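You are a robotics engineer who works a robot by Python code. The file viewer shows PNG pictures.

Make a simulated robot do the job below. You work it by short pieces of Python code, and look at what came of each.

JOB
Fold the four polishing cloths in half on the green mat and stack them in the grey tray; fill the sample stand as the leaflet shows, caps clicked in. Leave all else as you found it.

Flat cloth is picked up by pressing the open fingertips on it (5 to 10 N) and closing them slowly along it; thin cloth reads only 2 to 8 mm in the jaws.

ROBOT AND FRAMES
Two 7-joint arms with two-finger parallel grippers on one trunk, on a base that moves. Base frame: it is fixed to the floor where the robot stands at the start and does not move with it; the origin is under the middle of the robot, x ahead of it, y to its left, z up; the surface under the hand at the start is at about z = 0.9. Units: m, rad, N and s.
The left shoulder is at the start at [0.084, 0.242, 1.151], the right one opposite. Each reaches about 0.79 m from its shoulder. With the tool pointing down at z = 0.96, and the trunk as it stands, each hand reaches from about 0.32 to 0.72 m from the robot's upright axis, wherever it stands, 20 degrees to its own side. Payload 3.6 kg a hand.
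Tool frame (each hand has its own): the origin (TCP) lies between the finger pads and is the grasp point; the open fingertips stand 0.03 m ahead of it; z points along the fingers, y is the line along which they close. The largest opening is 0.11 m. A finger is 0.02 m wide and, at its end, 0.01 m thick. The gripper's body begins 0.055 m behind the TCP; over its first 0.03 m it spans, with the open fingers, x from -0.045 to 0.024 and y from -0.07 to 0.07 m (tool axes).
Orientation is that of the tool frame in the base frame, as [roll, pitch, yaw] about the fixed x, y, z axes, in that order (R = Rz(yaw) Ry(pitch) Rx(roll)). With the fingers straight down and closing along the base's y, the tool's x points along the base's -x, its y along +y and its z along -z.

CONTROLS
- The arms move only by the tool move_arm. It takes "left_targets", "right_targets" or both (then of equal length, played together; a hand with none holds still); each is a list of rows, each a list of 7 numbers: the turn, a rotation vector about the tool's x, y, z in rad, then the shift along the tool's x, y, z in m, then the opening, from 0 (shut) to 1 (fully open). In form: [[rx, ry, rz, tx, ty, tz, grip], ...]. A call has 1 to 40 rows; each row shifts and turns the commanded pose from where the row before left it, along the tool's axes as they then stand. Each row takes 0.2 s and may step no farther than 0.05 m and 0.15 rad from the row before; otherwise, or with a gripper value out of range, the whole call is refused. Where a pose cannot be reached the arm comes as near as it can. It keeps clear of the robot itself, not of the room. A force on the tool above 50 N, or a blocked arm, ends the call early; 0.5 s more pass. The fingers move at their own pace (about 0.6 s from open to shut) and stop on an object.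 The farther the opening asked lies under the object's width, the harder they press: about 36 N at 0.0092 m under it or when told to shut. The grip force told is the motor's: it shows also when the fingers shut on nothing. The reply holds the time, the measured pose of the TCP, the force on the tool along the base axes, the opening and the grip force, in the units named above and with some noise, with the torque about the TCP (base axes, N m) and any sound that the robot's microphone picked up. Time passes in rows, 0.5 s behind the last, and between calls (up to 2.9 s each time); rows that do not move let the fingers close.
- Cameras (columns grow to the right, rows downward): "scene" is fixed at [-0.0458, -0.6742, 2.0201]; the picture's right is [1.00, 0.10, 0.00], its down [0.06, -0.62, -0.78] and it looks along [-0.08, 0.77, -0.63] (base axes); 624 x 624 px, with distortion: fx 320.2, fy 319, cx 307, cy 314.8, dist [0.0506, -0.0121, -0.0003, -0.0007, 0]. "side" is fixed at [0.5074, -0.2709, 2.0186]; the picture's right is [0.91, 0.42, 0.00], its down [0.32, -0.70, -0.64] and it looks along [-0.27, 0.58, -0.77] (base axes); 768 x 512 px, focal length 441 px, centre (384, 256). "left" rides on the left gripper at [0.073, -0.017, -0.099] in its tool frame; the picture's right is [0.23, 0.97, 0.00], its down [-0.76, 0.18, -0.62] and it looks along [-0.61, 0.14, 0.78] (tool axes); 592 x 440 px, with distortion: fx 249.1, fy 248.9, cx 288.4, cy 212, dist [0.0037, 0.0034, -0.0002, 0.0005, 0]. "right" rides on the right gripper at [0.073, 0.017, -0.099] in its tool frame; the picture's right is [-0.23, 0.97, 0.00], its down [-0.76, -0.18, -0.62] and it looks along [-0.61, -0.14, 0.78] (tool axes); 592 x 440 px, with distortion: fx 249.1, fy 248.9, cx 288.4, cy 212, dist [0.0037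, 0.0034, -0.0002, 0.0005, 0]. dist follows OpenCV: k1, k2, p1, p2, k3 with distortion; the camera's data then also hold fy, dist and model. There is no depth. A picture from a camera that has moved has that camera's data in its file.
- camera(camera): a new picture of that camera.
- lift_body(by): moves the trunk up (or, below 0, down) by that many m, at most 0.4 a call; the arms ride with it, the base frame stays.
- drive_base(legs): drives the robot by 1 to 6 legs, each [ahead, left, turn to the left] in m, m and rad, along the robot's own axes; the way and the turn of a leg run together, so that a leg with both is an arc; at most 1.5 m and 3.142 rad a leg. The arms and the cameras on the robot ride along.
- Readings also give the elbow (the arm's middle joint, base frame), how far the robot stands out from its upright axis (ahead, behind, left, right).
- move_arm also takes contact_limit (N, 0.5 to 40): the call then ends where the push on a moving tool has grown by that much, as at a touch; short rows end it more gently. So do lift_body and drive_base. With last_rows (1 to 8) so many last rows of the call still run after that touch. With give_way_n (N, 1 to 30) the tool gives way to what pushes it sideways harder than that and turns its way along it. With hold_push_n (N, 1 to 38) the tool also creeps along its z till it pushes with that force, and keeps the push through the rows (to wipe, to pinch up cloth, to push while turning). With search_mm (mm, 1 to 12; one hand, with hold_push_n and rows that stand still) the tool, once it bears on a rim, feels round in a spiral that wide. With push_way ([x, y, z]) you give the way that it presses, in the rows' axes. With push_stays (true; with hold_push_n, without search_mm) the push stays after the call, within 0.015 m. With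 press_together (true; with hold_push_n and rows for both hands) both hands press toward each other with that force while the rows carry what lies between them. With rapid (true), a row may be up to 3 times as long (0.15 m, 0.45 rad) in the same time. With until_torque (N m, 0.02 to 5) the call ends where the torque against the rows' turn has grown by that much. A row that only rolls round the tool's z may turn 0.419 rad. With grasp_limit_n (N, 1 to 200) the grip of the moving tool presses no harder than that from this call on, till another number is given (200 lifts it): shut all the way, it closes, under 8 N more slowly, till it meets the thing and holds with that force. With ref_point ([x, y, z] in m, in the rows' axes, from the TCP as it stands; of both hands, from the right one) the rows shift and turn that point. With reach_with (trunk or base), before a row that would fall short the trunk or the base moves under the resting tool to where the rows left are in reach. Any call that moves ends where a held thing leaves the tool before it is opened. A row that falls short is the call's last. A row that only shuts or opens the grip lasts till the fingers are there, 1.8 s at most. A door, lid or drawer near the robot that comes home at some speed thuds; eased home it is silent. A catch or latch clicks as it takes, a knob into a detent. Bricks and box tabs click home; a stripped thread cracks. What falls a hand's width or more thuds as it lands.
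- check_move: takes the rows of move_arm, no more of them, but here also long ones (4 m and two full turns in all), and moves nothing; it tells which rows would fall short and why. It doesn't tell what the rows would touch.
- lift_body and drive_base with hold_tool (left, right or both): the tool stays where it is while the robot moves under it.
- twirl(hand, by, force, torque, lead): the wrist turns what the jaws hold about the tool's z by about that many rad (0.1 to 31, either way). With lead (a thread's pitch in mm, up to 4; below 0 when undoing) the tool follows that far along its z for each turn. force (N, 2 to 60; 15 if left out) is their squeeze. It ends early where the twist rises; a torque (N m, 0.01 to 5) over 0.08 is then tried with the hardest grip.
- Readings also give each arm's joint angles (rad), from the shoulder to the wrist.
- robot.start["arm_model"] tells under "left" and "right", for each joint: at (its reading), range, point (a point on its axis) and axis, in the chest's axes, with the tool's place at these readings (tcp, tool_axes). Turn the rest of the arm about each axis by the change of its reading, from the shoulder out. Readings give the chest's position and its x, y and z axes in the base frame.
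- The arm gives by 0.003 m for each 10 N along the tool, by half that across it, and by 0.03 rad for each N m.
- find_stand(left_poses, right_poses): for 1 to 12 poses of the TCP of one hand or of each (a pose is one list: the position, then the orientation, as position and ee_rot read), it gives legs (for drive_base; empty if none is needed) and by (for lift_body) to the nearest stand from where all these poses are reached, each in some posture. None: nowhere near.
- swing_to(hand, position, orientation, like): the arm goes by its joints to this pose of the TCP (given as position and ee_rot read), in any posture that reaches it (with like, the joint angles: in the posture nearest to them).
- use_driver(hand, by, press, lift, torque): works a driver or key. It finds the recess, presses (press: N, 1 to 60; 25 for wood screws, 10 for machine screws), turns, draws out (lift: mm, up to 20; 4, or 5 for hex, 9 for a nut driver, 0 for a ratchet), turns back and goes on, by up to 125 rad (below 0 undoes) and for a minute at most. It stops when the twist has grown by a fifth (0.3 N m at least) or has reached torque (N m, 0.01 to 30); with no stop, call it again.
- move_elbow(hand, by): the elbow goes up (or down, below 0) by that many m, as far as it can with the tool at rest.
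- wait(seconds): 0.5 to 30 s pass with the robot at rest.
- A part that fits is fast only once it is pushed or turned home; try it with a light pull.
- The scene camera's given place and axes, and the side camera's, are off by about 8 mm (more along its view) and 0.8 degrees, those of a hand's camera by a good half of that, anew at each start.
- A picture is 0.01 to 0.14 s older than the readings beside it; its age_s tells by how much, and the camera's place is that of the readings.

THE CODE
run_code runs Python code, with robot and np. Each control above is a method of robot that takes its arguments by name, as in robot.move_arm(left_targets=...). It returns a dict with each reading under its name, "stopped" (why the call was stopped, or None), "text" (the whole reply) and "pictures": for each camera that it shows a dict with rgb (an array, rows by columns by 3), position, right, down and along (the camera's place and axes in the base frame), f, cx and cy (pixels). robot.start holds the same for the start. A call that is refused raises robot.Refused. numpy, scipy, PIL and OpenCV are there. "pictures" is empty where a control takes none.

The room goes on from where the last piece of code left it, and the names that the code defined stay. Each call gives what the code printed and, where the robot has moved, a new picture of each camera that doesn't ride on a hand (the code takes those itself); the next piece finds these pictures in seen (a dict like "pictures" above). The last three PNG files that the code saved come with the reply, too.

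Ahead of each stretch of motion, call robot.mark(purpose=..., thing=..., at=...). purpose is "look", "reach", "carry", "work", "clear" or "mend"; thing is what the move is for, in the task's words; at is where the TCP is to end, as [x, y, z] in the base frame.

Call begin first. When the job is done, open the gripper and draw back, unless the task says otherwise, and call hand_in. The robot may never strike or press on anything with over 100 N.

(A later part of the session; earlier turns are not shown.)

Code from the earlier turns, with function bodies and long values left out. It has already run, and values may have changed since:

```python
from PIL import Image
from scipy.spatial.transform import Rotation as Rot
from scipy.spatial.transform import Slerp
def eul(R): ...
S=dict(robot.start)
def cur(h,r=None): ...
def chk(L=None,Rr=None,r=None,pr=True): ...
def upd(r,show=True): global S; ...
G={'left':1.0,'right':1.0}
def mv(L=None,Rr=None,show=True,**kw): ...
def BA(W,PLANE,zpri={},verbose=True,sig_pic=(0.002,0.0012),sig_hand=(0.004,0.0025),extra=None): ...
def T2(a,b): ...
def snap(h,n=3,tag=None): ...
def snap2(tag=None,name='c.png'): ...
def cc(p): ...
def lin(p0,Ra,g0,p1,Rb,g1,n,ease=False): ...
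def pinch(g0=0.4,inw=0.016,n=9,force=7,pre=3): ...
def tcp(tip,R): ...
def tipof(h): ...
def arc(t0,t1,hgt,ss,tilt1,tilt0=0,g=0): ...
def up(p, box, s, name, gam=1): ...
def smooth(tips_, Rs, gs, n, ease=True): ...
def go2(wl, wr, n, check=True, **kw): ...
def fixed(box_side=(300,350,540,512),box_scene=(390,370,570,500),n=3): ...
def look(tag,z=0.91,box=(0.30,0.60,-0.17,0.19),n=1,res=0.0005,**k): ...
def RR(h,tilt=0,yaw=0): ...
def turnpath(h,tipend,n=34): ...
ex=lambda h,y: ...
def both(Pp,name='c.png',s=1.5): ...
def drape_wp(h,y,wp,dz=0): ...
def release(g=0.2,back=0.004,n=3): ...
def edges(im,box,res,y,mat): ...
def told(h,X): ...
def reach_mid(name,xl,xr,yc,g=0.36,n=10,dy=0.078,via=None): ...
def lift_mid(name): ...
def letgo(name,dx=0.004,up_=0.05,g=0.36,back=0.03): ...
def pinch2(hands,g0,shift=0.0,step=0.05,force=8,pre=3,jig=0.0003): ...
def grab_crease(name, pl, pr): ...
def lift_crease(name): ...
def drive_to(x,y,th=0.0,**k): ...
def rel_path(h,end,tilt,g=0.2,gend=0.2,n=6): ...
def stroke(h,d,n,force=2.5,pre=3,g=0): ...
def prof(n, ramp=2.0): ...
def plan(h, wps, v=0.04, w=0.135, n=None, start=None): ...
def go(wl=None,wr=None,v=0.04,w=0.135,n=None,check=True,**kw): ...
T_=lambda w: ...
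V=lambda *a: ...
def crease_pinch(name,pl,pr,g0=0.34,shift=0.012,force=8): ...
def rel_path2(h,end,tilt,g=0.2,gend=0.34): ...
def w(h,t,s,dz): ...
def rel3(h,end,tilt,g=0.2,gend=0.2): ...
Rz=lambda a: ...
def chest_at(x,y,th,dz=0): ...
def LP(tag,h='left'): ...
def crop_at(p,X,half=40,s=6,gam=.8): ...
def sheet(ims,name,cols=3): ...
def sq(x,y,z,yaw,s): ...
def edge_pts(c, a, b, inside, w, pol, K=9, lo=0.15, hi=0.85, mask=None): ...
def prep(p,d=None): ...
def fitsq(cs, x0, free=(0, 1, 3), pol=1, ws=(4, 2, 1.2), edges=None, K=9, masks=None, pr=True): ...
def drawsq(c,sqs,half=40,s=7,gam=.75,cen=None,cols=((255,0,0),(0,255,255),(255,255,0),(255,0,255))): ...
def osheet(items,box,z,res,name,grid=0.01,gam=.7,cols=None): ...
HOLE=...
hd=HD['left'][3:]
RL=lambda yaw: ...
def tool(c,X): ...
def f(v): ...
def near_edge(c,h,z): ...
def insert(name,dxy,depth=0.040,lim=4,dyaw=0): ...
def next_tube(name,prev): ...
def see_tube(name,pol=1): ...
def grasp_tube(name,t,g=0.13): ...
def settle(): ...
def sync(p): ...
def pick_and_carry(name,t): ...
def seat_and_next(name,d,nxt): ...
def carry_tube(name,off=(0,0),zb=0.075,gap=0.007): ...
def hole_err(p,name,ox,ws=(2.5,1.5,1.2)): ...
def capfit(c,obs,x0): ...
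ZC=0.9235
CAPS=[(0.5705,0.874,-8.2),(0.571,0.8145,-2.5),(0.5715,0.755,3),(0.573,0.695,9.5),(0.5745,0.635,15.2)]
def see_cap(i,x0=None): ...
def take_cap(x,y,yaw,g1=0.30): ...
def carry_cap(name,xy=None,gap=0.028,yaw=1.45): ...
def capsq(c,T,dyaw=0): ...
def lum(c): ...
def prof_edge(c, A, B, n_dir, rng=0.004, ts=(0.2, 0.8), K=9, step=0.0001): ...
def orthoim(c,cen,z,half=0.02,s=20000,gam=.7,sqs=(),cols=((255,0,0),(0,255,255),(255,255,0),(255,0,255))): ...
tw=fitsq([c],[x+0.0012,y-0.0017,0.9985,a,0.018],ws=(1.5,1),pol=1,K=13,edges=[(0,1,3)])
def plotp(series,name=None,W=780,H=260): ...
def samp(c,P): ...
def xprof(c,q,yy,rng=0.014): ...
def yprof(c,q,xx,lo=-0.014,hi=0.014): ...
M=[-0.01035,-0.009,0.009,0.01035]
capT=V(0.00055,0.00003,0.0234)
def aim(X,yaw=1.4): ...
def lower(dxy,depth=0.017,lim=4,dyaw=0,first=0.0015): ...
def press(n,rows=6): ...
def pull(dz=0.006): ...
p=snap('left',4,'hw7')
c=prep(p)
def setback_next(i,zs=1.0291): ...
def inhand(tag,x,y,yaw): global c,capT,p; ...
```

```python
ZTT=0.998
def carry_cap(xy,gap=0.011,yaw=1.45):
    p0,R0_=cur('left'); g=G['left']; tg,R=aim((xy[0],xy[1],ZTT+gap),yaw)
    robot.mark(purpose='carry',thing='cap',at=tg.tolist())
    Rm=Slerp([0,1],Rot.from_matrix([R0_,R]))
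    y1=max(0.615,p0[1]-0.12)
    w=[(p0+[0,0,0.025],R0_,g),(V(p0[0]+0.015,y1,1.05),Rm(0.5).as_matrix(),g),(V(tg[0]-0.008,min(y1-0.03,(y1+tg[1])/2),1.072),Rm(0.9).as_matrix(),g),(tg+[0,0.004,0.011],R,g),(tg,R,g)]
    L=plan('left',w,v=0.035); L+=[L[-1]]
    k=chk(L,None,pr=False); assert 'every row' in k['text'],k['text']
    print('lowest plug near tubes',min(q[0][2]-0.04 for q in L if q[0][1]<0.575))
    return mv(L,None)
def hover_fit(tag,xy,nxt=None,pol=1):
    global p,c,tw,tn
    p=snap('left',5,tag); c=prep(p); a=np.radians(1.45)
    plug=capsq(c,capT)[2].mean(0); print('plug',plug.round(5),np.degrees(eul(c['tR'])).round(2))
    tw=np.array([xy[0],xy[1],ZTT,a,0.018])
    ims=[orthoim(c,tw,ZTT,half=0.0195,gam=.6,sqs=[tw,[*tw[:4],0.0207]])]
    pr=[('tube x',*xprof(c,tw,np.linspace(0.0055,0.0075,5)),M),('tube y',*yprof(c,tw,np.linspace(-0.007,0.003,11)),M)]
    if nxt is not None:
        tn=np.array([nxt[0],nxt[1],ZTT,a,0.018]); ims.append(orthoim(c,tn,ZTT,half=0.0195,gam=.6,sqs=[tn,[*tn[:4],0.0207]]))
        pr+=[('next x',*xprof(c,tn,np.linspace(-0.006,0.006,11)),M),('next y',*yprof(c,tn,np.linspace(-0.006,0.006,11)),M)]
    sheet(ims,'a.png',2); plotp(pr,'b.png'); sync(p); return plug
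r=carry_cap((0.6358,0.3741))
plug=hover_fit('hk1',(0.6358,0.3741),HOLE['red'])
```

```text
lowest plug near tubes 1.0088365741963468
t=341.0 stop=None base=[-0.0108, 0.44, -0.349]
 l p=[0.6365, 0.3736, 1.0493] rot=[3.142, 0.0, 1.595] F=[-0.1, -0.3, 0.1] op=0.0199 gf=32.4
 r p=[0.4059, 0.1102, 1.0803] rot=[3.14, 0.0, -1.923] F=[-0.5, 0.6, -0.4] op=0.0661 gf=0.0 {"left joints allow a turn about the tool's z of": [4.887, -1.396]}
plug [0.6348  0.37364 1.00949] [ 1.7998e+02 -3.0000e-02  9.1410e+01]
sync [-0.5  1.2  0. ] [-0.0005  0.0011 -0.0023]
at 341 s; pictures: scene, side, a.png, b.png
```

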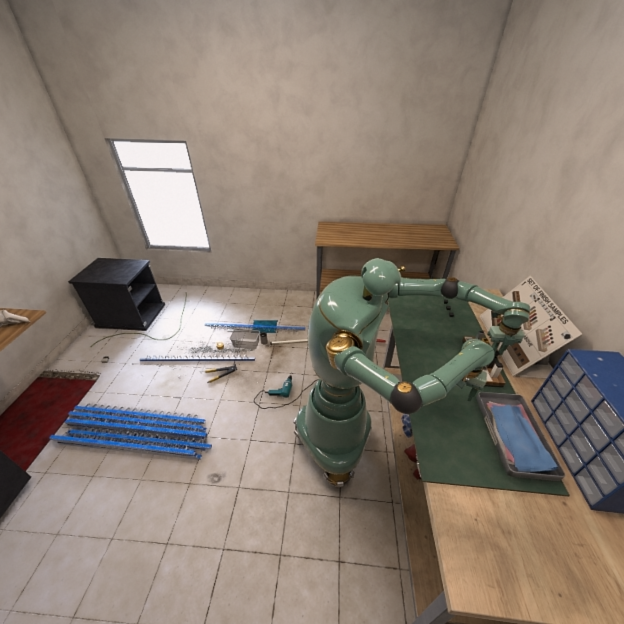

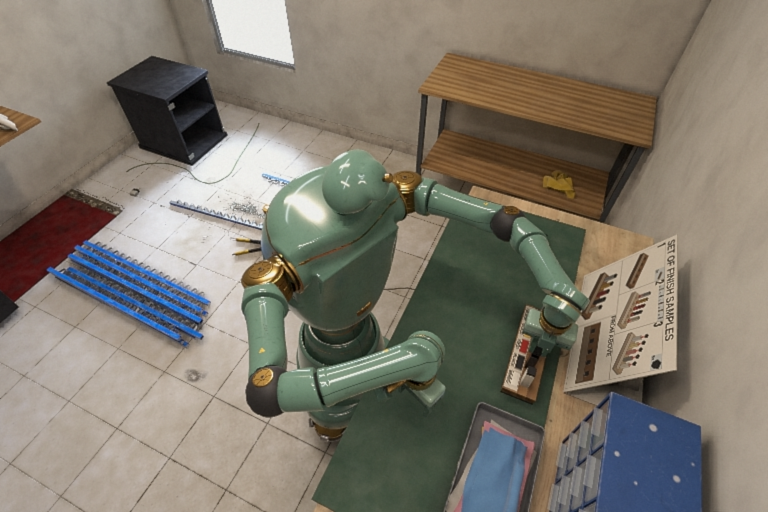

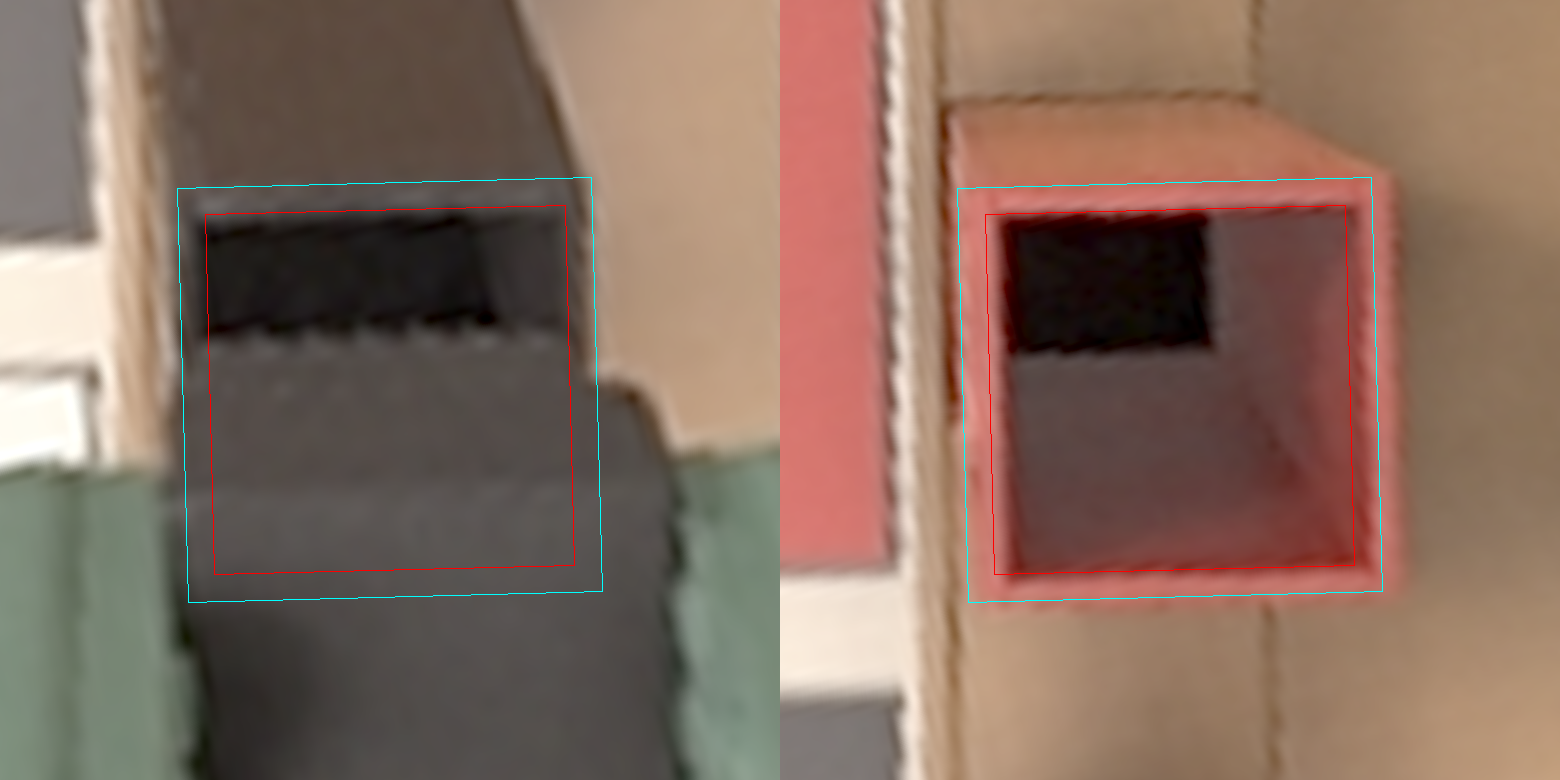

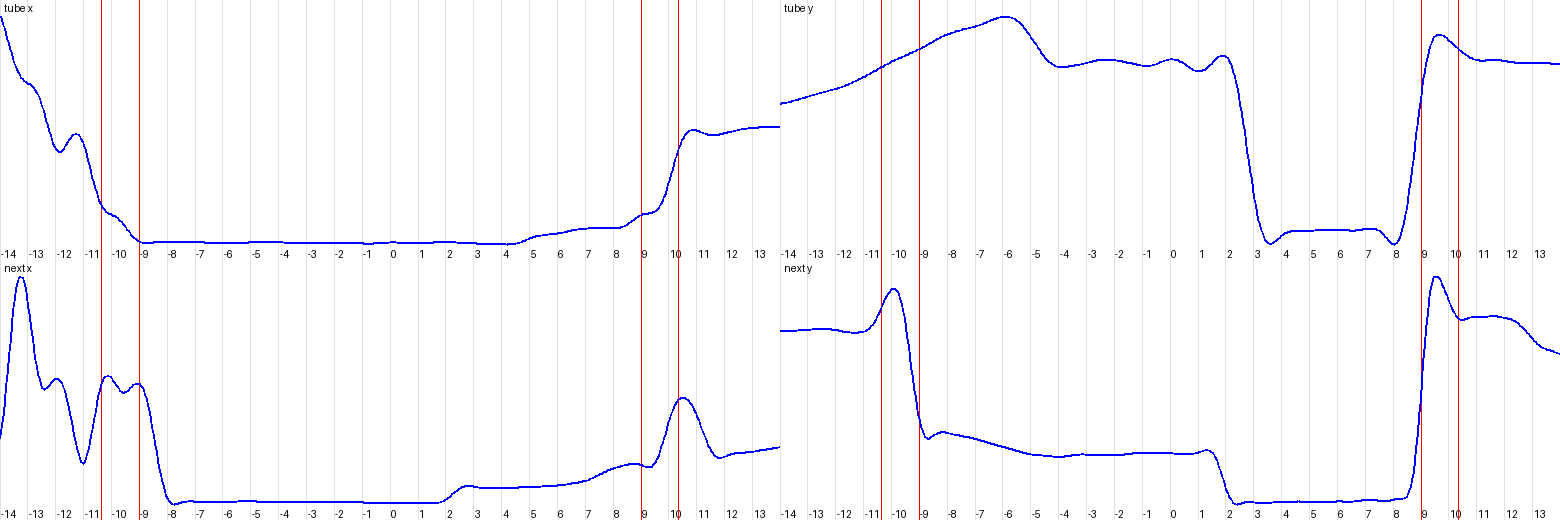

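```python
def lower2(dxy,tag,lim=4,dyaw=0):
    global p,c
    p0,R0_=cur('left'); g=G['left']; d=V(dxy[0],dxy[1],0); R=Rz(np.radians(dyaw))@R0_
    z0=capsq(c,capT)[2].mean(0)[2]
    robot.mark(purpose='work',thing='cap',at=(p0+d+[0,0,0.992-z0]).tolist())
    zs=[z0-0.0035,z0-0.007]+list(np.arange(z0-0.009,0.9875,-0.002))
    r=mv([(p0+d+[0,0,z-z0],R,g) for z in zs],None,contact_limit=lim)
    p=snap('left',4,tag); c=prep(p); pl=capsq(c,capT)[2].mean(0); print('plug',pl.round(5))
    drawsq(c,capsq(c,capT)[:1],34,12,gam=.55,cen=pl+[0,0.004,0.008]).save('a.png'); return pl
pl=lower2((0.00055,0.0005),'hk2')
```

```text
t=343.3 stop=stopped in row 9 (left hand): the force on the tool changed by as much as was asked; the commanded pose now lies on the row's line, as far along as the tool got base=[-0.0108, 0.44, -0.349]
 l p=[0.6381, 0.3745, 1.032] rot=[-3.14, 0.0, 1.595] F=[0.0, -0.1, 0.1] op=0.0199 gf=32.1
 r p=[0.406, 0.1103, 1.0802] rot=[3.14, 0.0, -1.923] F=[-0.4, 0.6, -0.3] op=0.0661 gf=0.1 {"left joints allow a turn about the tool's z of": [4.887, -1.222], 'stopped in row 9 (left hand)': "the force on the tool changed by as much as was asked; the commanded pose now lies on the row's line, as far along as the tool got"}
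plug [0.6365  0.37429 0.99245]
at 343 s; pictures: scene, side, a.png
```

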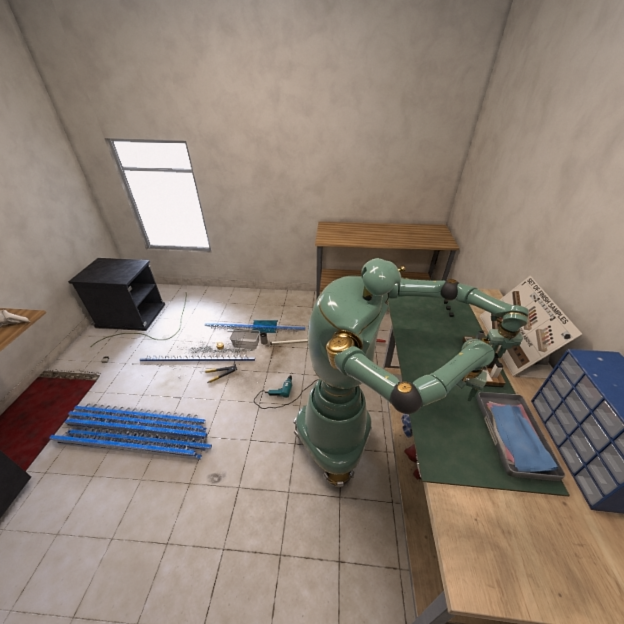

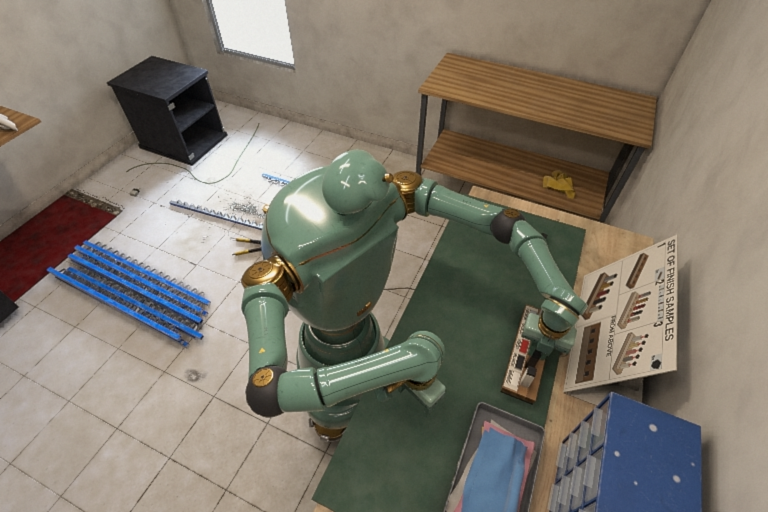

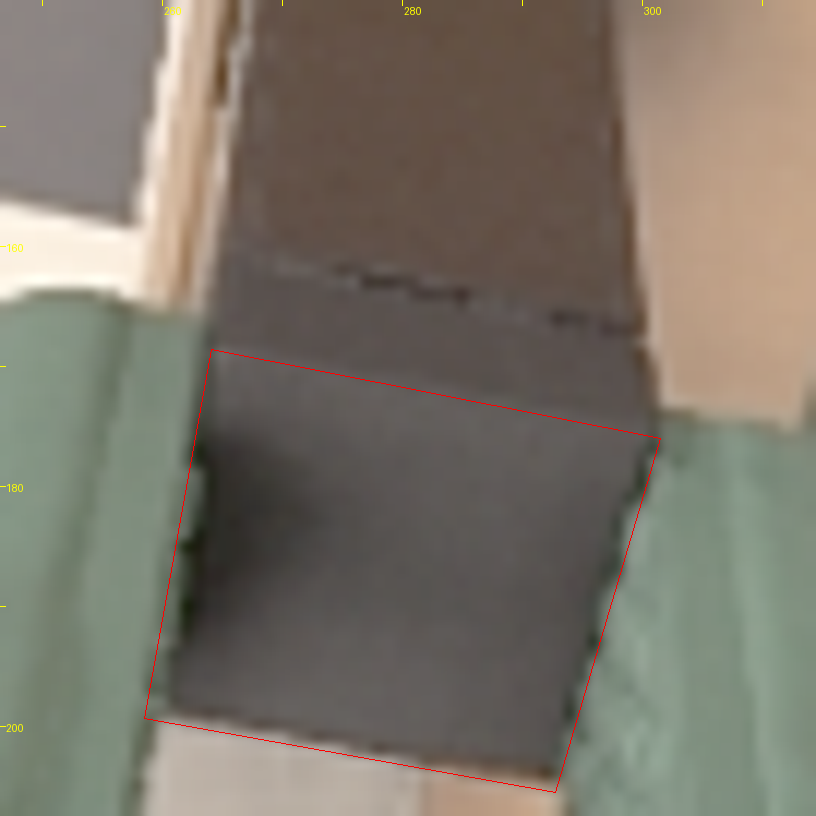

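```python
def press_pull(tag):
    global p,c,zs_
    r=press(38,7); heard=r.get('heard'); F=r['left_wrist_force'][2]; zs_=r['left_position'][2]
    p=snap('left',3,tag+'a'); c=prep(p); pl=capsq(c,capT)[2].mean(0); print('pressed: plug',pl.round(5),heard)
    ims=[drawsq(c,capsq(c,capT)[:1],34,11,gam=.55,cen=pl+[0,0.004,0.008])]
    if heard and 'snap' in str(heard):
        g=G['left']; dz=F/2130+0.0055; robot.mark(purpose='work',thing='cap',at=(cur('left')[0]+[0,0,0.005]).tolist())
        r=upd(robot.move_arm(left_targets=[[0,0,0,0,0,-dz*k,g] for k in (0.4,0.35,0.25)]))
        p=snap('left',3,tag+'b'); c=prep(p); pl=capsq(c,capT)[2].mean(0); print('pulled: plug',pl.round(5),r.get('heard'))
        ims.append(drawsq(c,capsq(c,capT)[:1],34,11,gam=.55,cen=pl+[0,0.004,0.008]))
    sheet(ims,'a.png',2)
press_pull('hk3')
```

```text
t=344.9 stop=None base=[-0.0108, 0.44, -0.349]
 l p=[0.6359, 0.374, 1.0286] rot=[3.131, 0.007, 1.597] F=[0.7, -0.3, 36.4] op=0.0199 gf=32.4
 r p=[0.4028, 0.1104, 1.081] rot=[-3.142, 0.002, -1.923] F=[-0.5, 0.4, -0.6] op=0.0661 gf=0.1 {'left_mean force': [0.53, -0.47, 25.95], 'right_mean force': [-0.37, 0.49, -0.5], "left joints allow a turn about the tool's z of": [5.061, -1.222], 'heard': 'snap'}
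['t: 344.9', 'heard: snap']
pressed: plug [0.63447 0.37371 0.9888 ] snap
t=346.0 stop=None base=[-0.0109, 0.44, -0.349]
 l p=[0.6374, 0.3743, 1.0333] rot=[3.142, 0.0, 1.595] F=[0.0, -0.1, -0.3] op=0.0199 gf=32.1
 r p=[0.4057, 0.1104, 1.0807] rot=[3.14, 0.0, -1.923] F=[-0.4, 0.6, -0.7] op=0.0661 gf=0.0 {"left joints allow a turn about the tool's z of": [4.887, -1.222]}
pulled: plug [0.63561 0.37451 0.99329] None
at 346 s; pictures: scene, side, a.png
```

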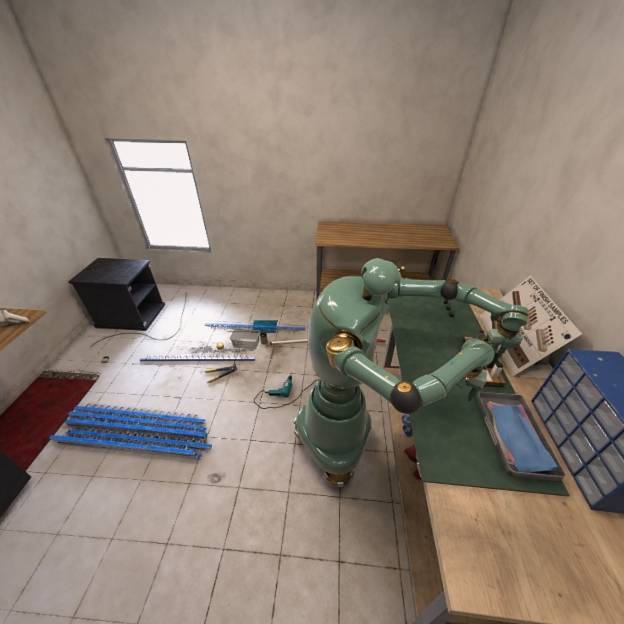

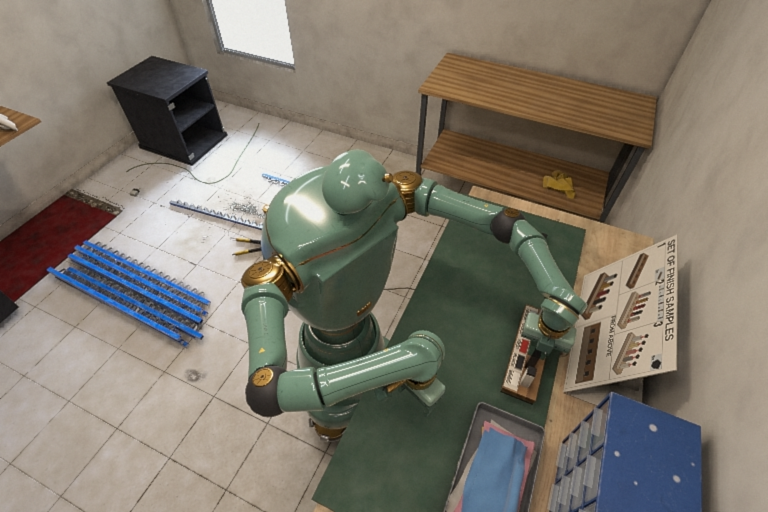

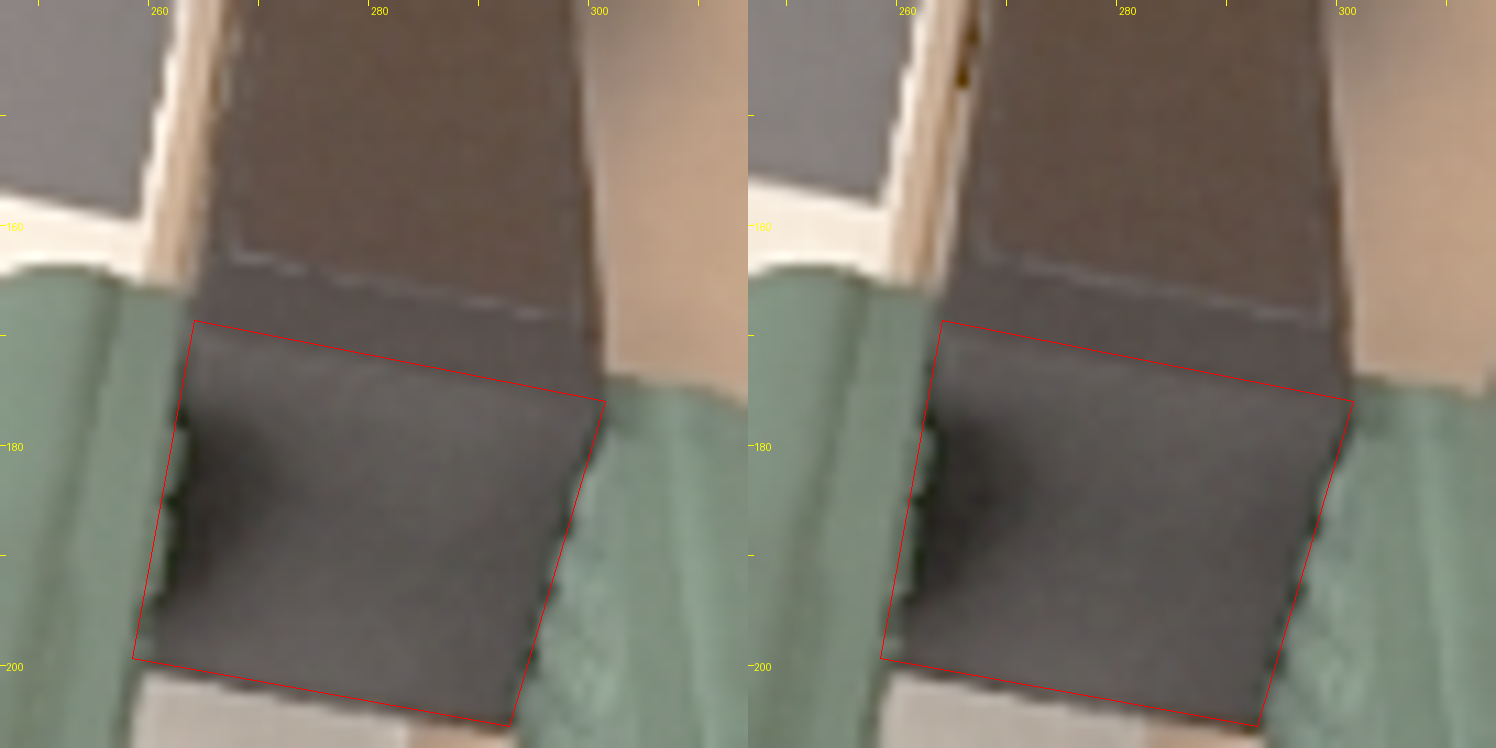

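```python
CAPS={i:tuple(CAPS[i]) for i in range(5)}
for i in (0,1,2): CAPS[i]=(CAPS[i][0]-0.0015,CAPS[i][1]-0.001,CAPS[i][2])
r=setback_next(2,zs=zs_+0.0005)
t=see_cap(2)
```

```text
t=347.0 stop=None base=[-0.0108, 0.44, -0.349]
 l p=[0.6375, 0.3747, 1.0287] rot=[-3.14, 0.0, 1.595] F=[0.1, -0.2, 0.1] op=0.0347 gf=0.1
 r p=[0.406, 0.1104, 1.0802] rot=[3.14, 0.0, -1.923] F=[-0.3, 0.5, -0.5] op=0.0661 gf=0.0 {"left joints allow a turn about the tool's z of": [4.887, -1.222]}
t=350.2 stop=None base=[-0.0108, 0.44, -0.349]
 l p=[0.571, 0.7558, 0.9669] rot=[3.138, -0.002, 1.63] F=[0.0, -0.1, 0.0] op=0.0347 gf=0.0
 r p=[0.406, 0.1103, 1.0801] rot=[3.14, 0.0, -1.923] F=[-0.5, 0.3, -0.5] op=0.0661 gf=0.1 {"left joints allow a turn about the tool's z of": [4.538, -1.396]}
x 0.5684 y 0.7537 z 0.9235 yaw 4.5 s 0.0207 n 52 rms 0.33 [0.33]
x 0.5684 y 0.7537 z 0.9235 yaw 4.4 s 0.0207 n 52 rms 0.35 [0.35]
sync [-0.2  1.  -0.2] [ 0.0005  0.0009 -0.003 ]
at 350 s; pictures: scene, side, a.png
```

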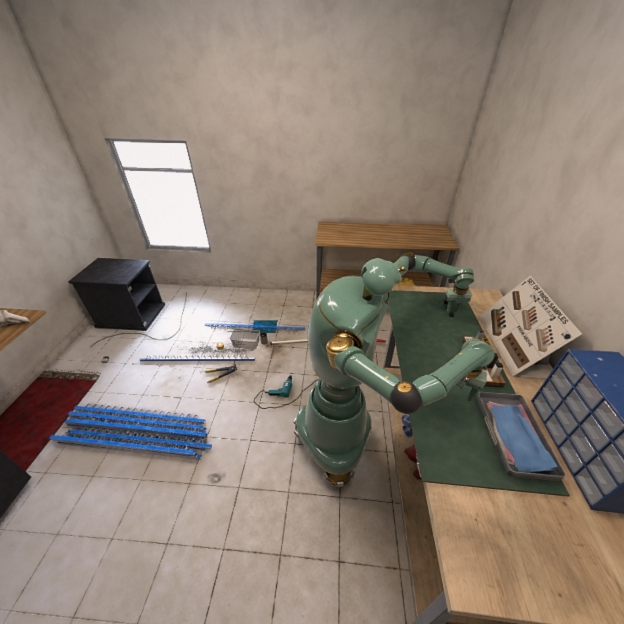

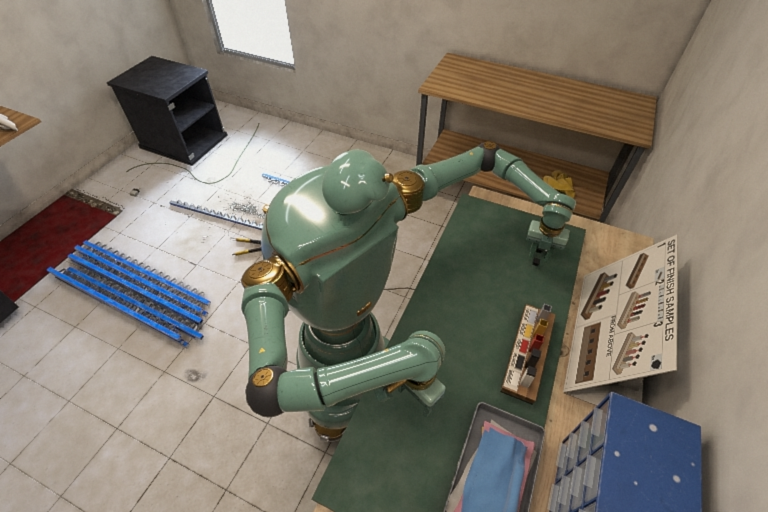

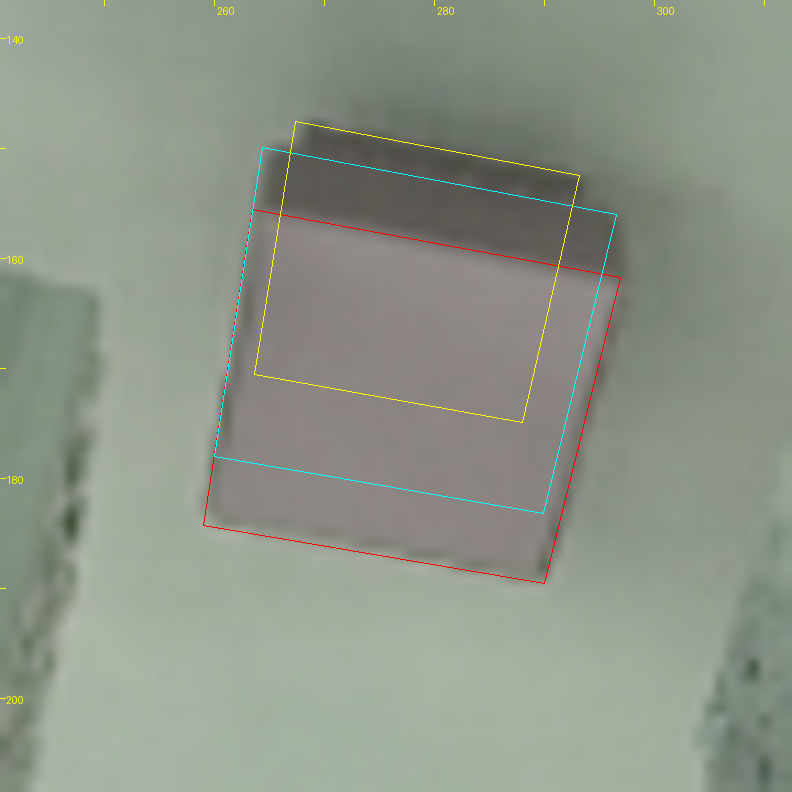

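```python
r=take_cap(0.5686,0.7537,4.2)
inhand('g2',0.5686,0.7537,4.2); Image.open('a.png').save('c.png')
assert 0.0185<S['left_opening']<0.0212 and abs(capT[0])<0.003
r=carry_cap((0.63434,0.4268))
plug=hover_fit('hr1',(0.63434,0.4268),HOLE['gold'])
```

```text
t=352.0 stop=None base=[-0.0108, 0.44, -0.349]
 l p=[0.5701, 0.7542, 0.9477] rot=[-3.141, 0.002, 1.641] F=[-0.1, -0.1, 0.1] op=0.0199 gf=33.8
 r p=[0.4061, 0.1103, 1.08] rot=[3.14, 0.0, -1.923] F=[-0.6, 0.3, -0.6] op=0.0661 gf=0.0 {'left_mean force': [-0.08, -0.08, 0.1], 'right_mean force': [-0.44, 0.26, -0.5], "left joints allow a turn about the tool's z of": [4.712, -1.222]}
x 0.5686 y 0.7534 z 0.9235 yaw 3.6 s 0.0207 n 26 rms 0.12 [0.12]
cap top in tool [-0.25 -0.   24.59] tool [-1.800e+02  8.000e-02  9.397e+01]
sync [-0.3  1.3 -0. ] [-0.0004  0.0012 -0.001 ]
lowest plug near tubes 1.0093588432833802
t=355.2 stop=None base=[-0.0109, 0.44, -0.349]
 l p=[0.6357, 0.4272, 1.0485] rot=[-3.138, -0.002, 1.595] F=[-0.1, -0.2, 0.0] op=0.0199 gf=33.2
 r p=[0.4061, 0.1101, 1.0799] rot=[3.14, 0.002, -1.923] F=[-0.5, 0.4, -0.5] op=0.0661 gf=0.1 {"left joints allow a turn about the tool's z of": [4.887, -1.396]}
plug [0.63396 0.4268  1.00807] [-1.798e+02 -1.300e-01  9.139e+01]
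sync [-0.4  1.6 -0.1] [ 0.0002  0.0009 -0.002 ]
at 355 s; pictures: scene, side, c.png, a.png, b.png
```

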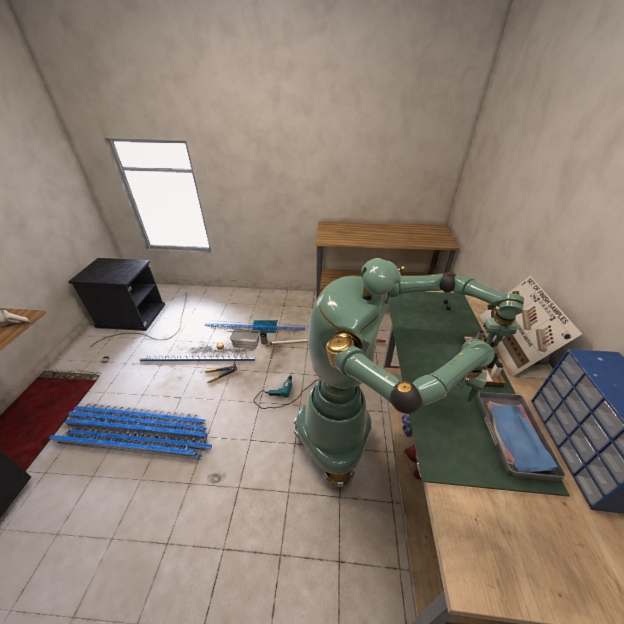

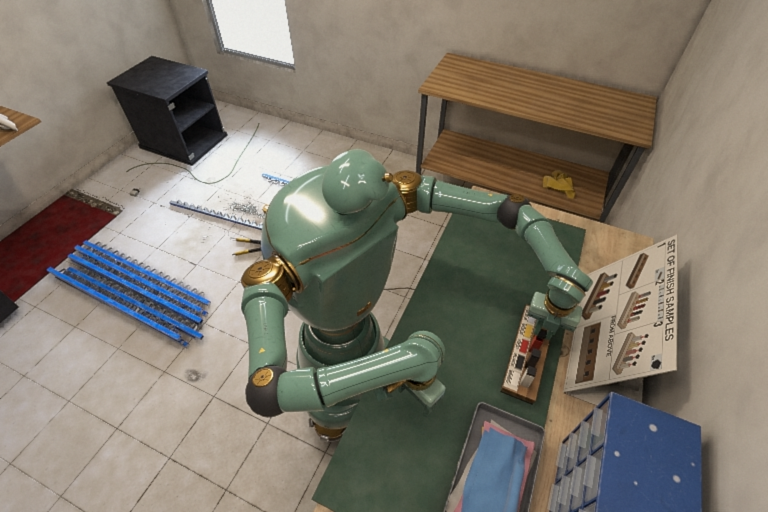

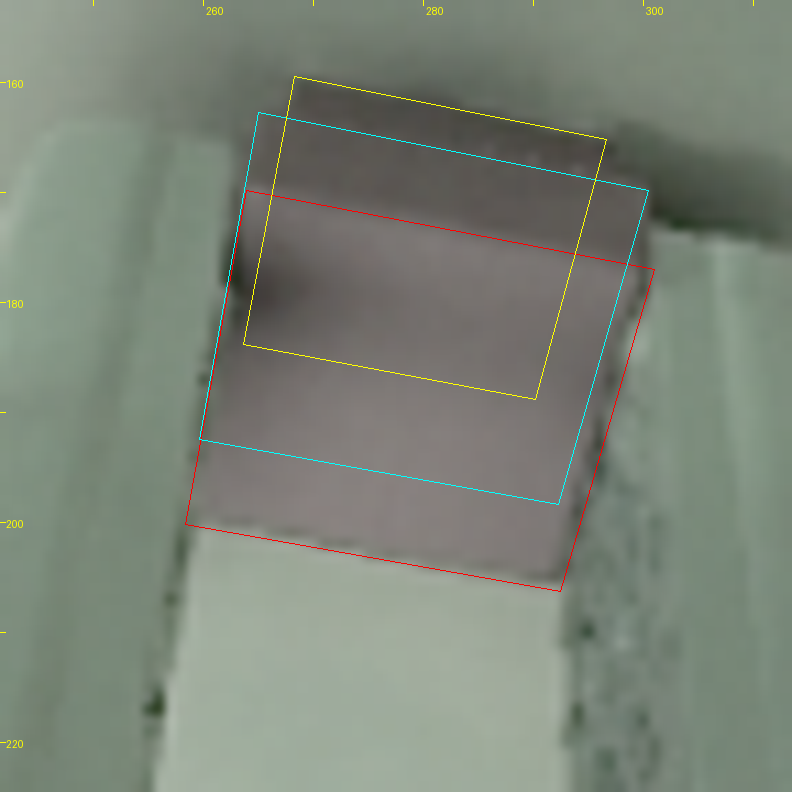

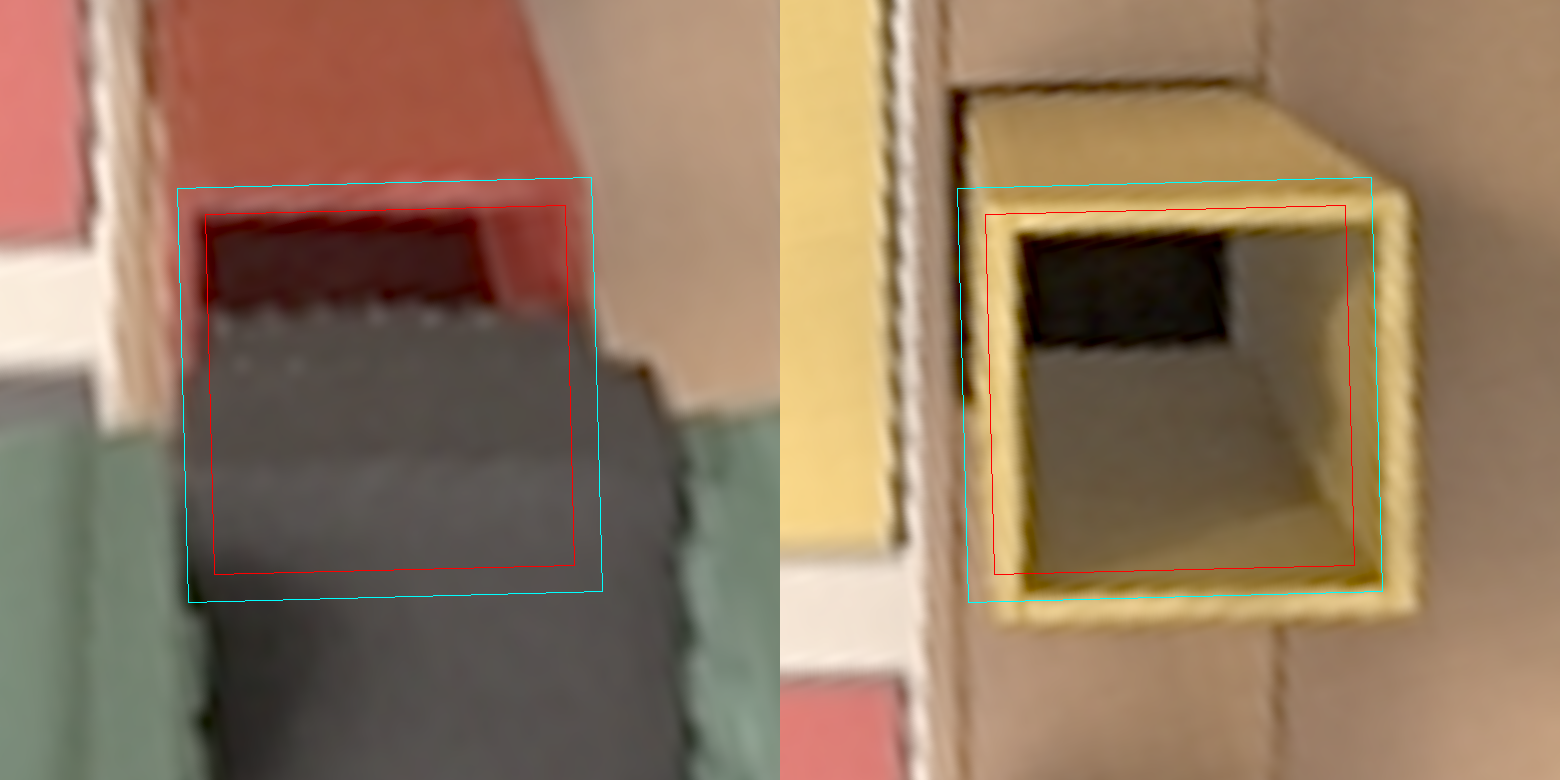

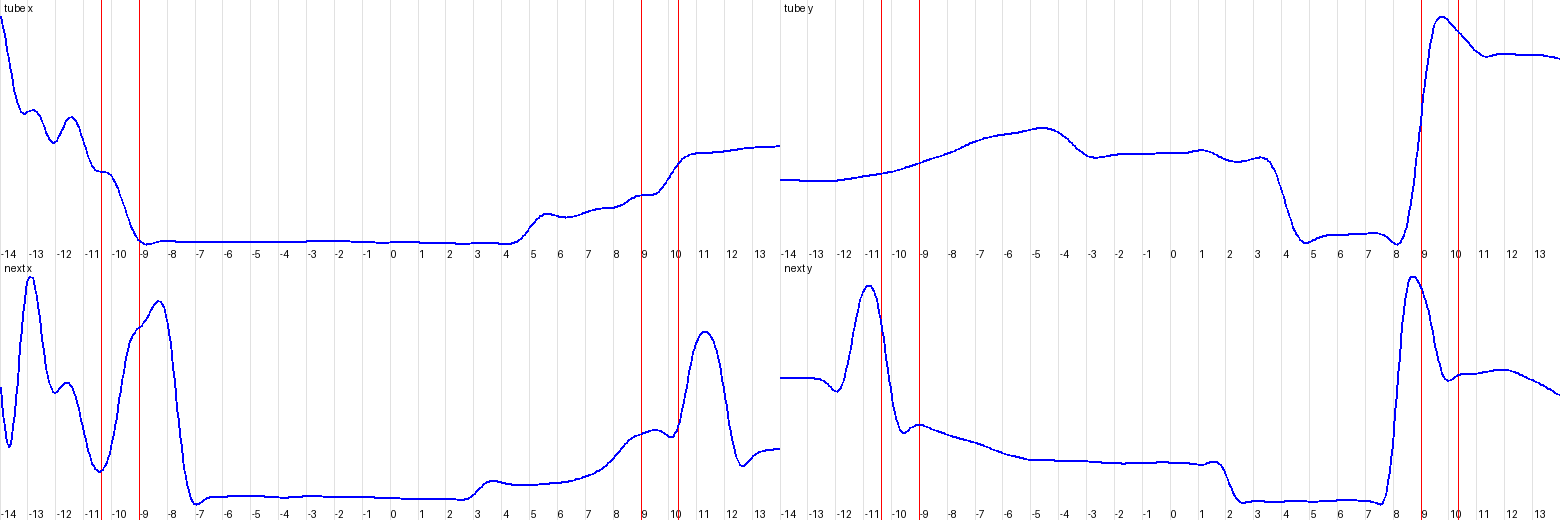

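```python
pl=lower2((-0.0006,-0.00015),'hr2'); Image.open('a.png').save('b.png')
if pl[2]<0.9935: press_pull('hr3')
```

```text
t=357.3 stop=None base=[-0.0108, 0.44, -0.349]
 l p=[0.635, 0.4277, 1.0315] rot=[-3.138, 0.0, 1.595] F=[0.4, -0.6, 3.4] op=0.0199 gf=33.3
 r p=[0.406, 0.1102, 1.08] rot=[3.14, 0.002, -1.923] F=[-0.5, 0.2, -0.4] op=0.0661 gf=0.0 {"left joints allow a turn about the tool's z of": [4.887, -1.396]}
plug [0.63324 0.42682 0.99098]
t=358.9 stop=None base=[-0.0108, 0.44, -0.349]
 l p=[0.6341, 0.4269, 1.0285] rot=[3.129, 0.009, 1.595] F=[0.7, 1.0, 37.1] op=0.0199 gf=32.7
 r p=[0.4032, 0.1102, 1.0808] rot=[-3.142, 0.002, -1.923] F=[-0.4, 0.3, -0.5] op=0.0661 gf=0.2 {'left_mean force': [0.67, 0.16, 27.19], 'right_mean force': [-0.38, 0.33, -0.52], "left joints allow a turn about the tool's z of": [5.061, -1.222], 'heard': 'snap'}
['t: 358.9', 'heard: snap']
pressed: plug [0.63296 0.42546 0.98806] snap
t=359.9 stop=None base=[-0.0108, 0.4399, -0.349]
 l p=[0.635, 0.4273, 1.0328] rot=[3.14, 0.005, 1.595] F=[-0.1, -1.4, -0.4] op=0.0199 gf=33.4
 r p=[0.4054, 0.1099, 1.081] rot=[3.14, 0.002, -1.923] F=[-0.5, 0.2, -0.4] op=0.0661 gf=0.1 {"left joints allow a turn about the tool's z of": [4.887, -1.396]}
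pulled: plug [0.63352 0.42597 0.99232] None
at 360 s; pictures: scene, side, b.png, a.png
```

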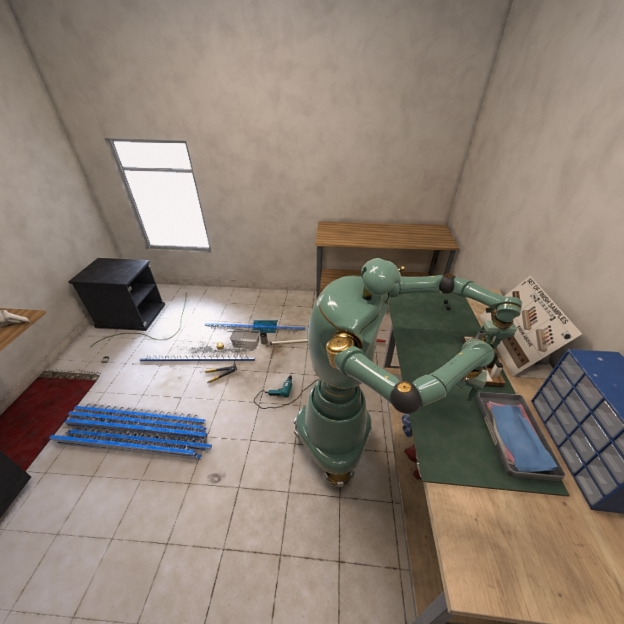

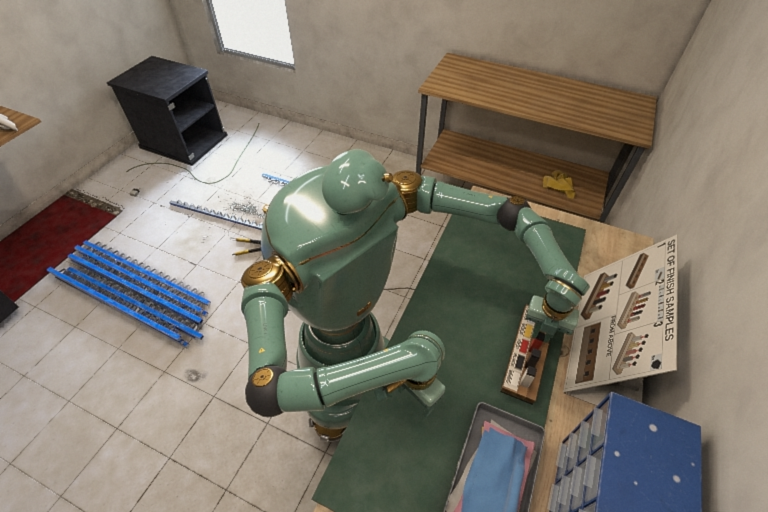

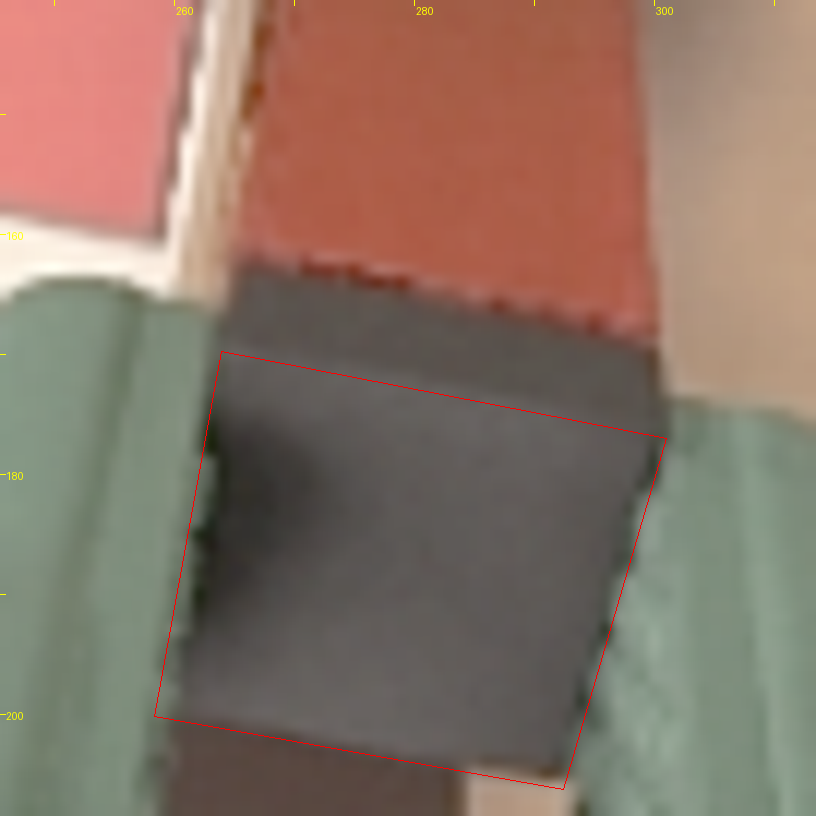

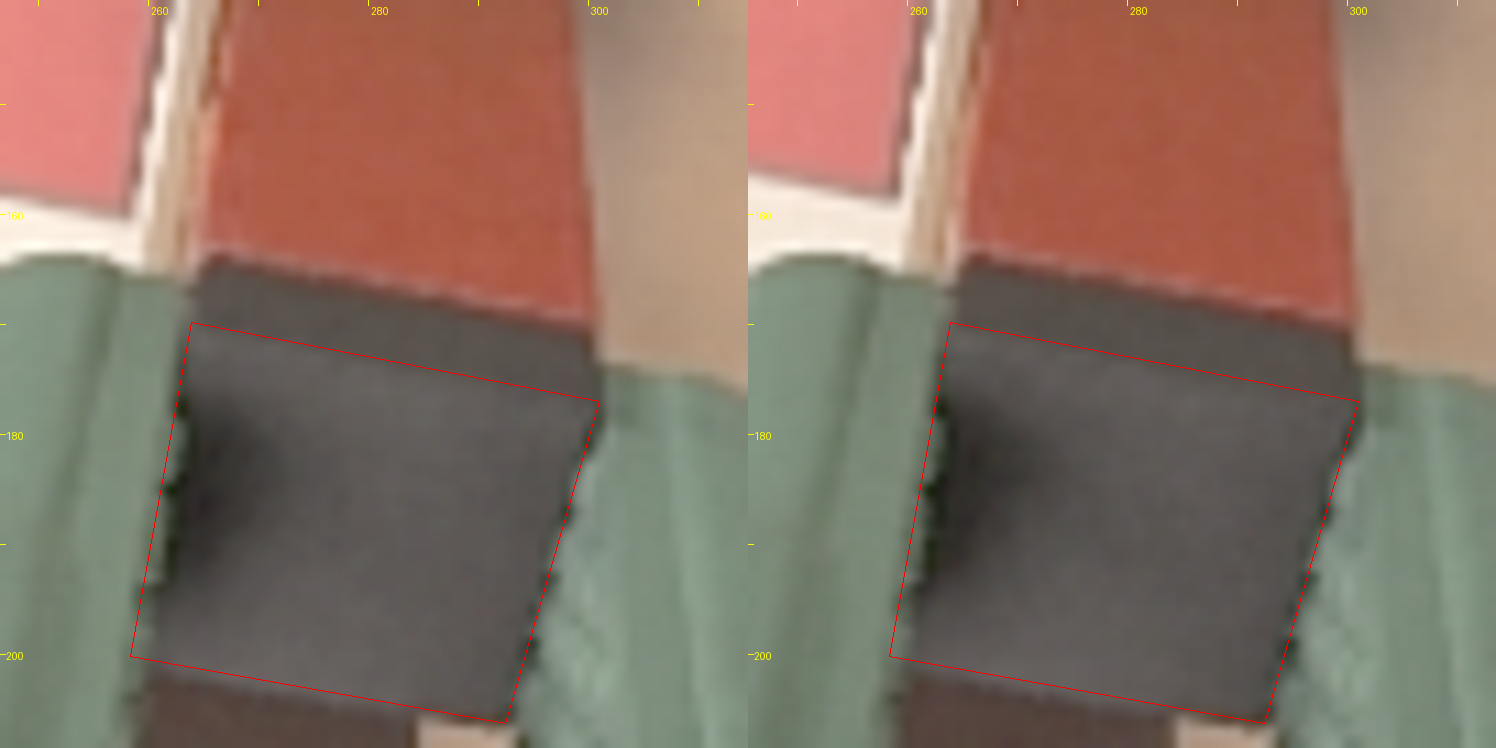

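```python
r=setback_next(1,zs=zs_+0.0003)
t=see_cap(1,(0.5675,0.8133,-1.5))
```

```text
t=361.2 stop=None base=[-0.0108, 0.44, -0.349]
 l p=[0.6353, 0.4278, 1.0287] rot=[-3.14, 0.0, 1.597] F=[-0.1, -0.3, 0.2] op=0.0347 gf=0.0
 r p=[0.4059, 0.1104, 1.0803] rot=[3.14, 0.0, -1.922] F=[-0.2, 0.2, -0.3] op=0.0661 gf=0.0 {"left joints allow a turn about the tool's z of": [5.061, -1.396]}
t=364.3 stop=None base=[-0.0108, 0.44, -0.349]
 l p=[0.5707, 0.8159, 0.9662] rot=[-3.138, 0.0, 1.541] F=[-0.1, -0.3, 0.1] op=0.0347 gf=0.0
 r p=[0.4059, 0.1105, 1.0802] rot=[3.14, 0.0, -1.923] F=[-0.1, 0.4, -0.6] op=0.0661 gf=0.1 {"left joints allow a turn about the tool's z of": [4.363, -1.571]}
x 0.5663 y 0.8135 z 0.9235 yaw -1.3 s 0.0207 n 52 rms 0.33 [0.33]
x 0.5663 y 0.8135 z 0.9235 yaw -1.5 s 0.0206 n 52 rms 0.34 [0.34]
sync [-0.2  1.2  0. ] [-0.0008  0.0016 -0.0017]
at 364 s; pictures: scene, side, a.png
```

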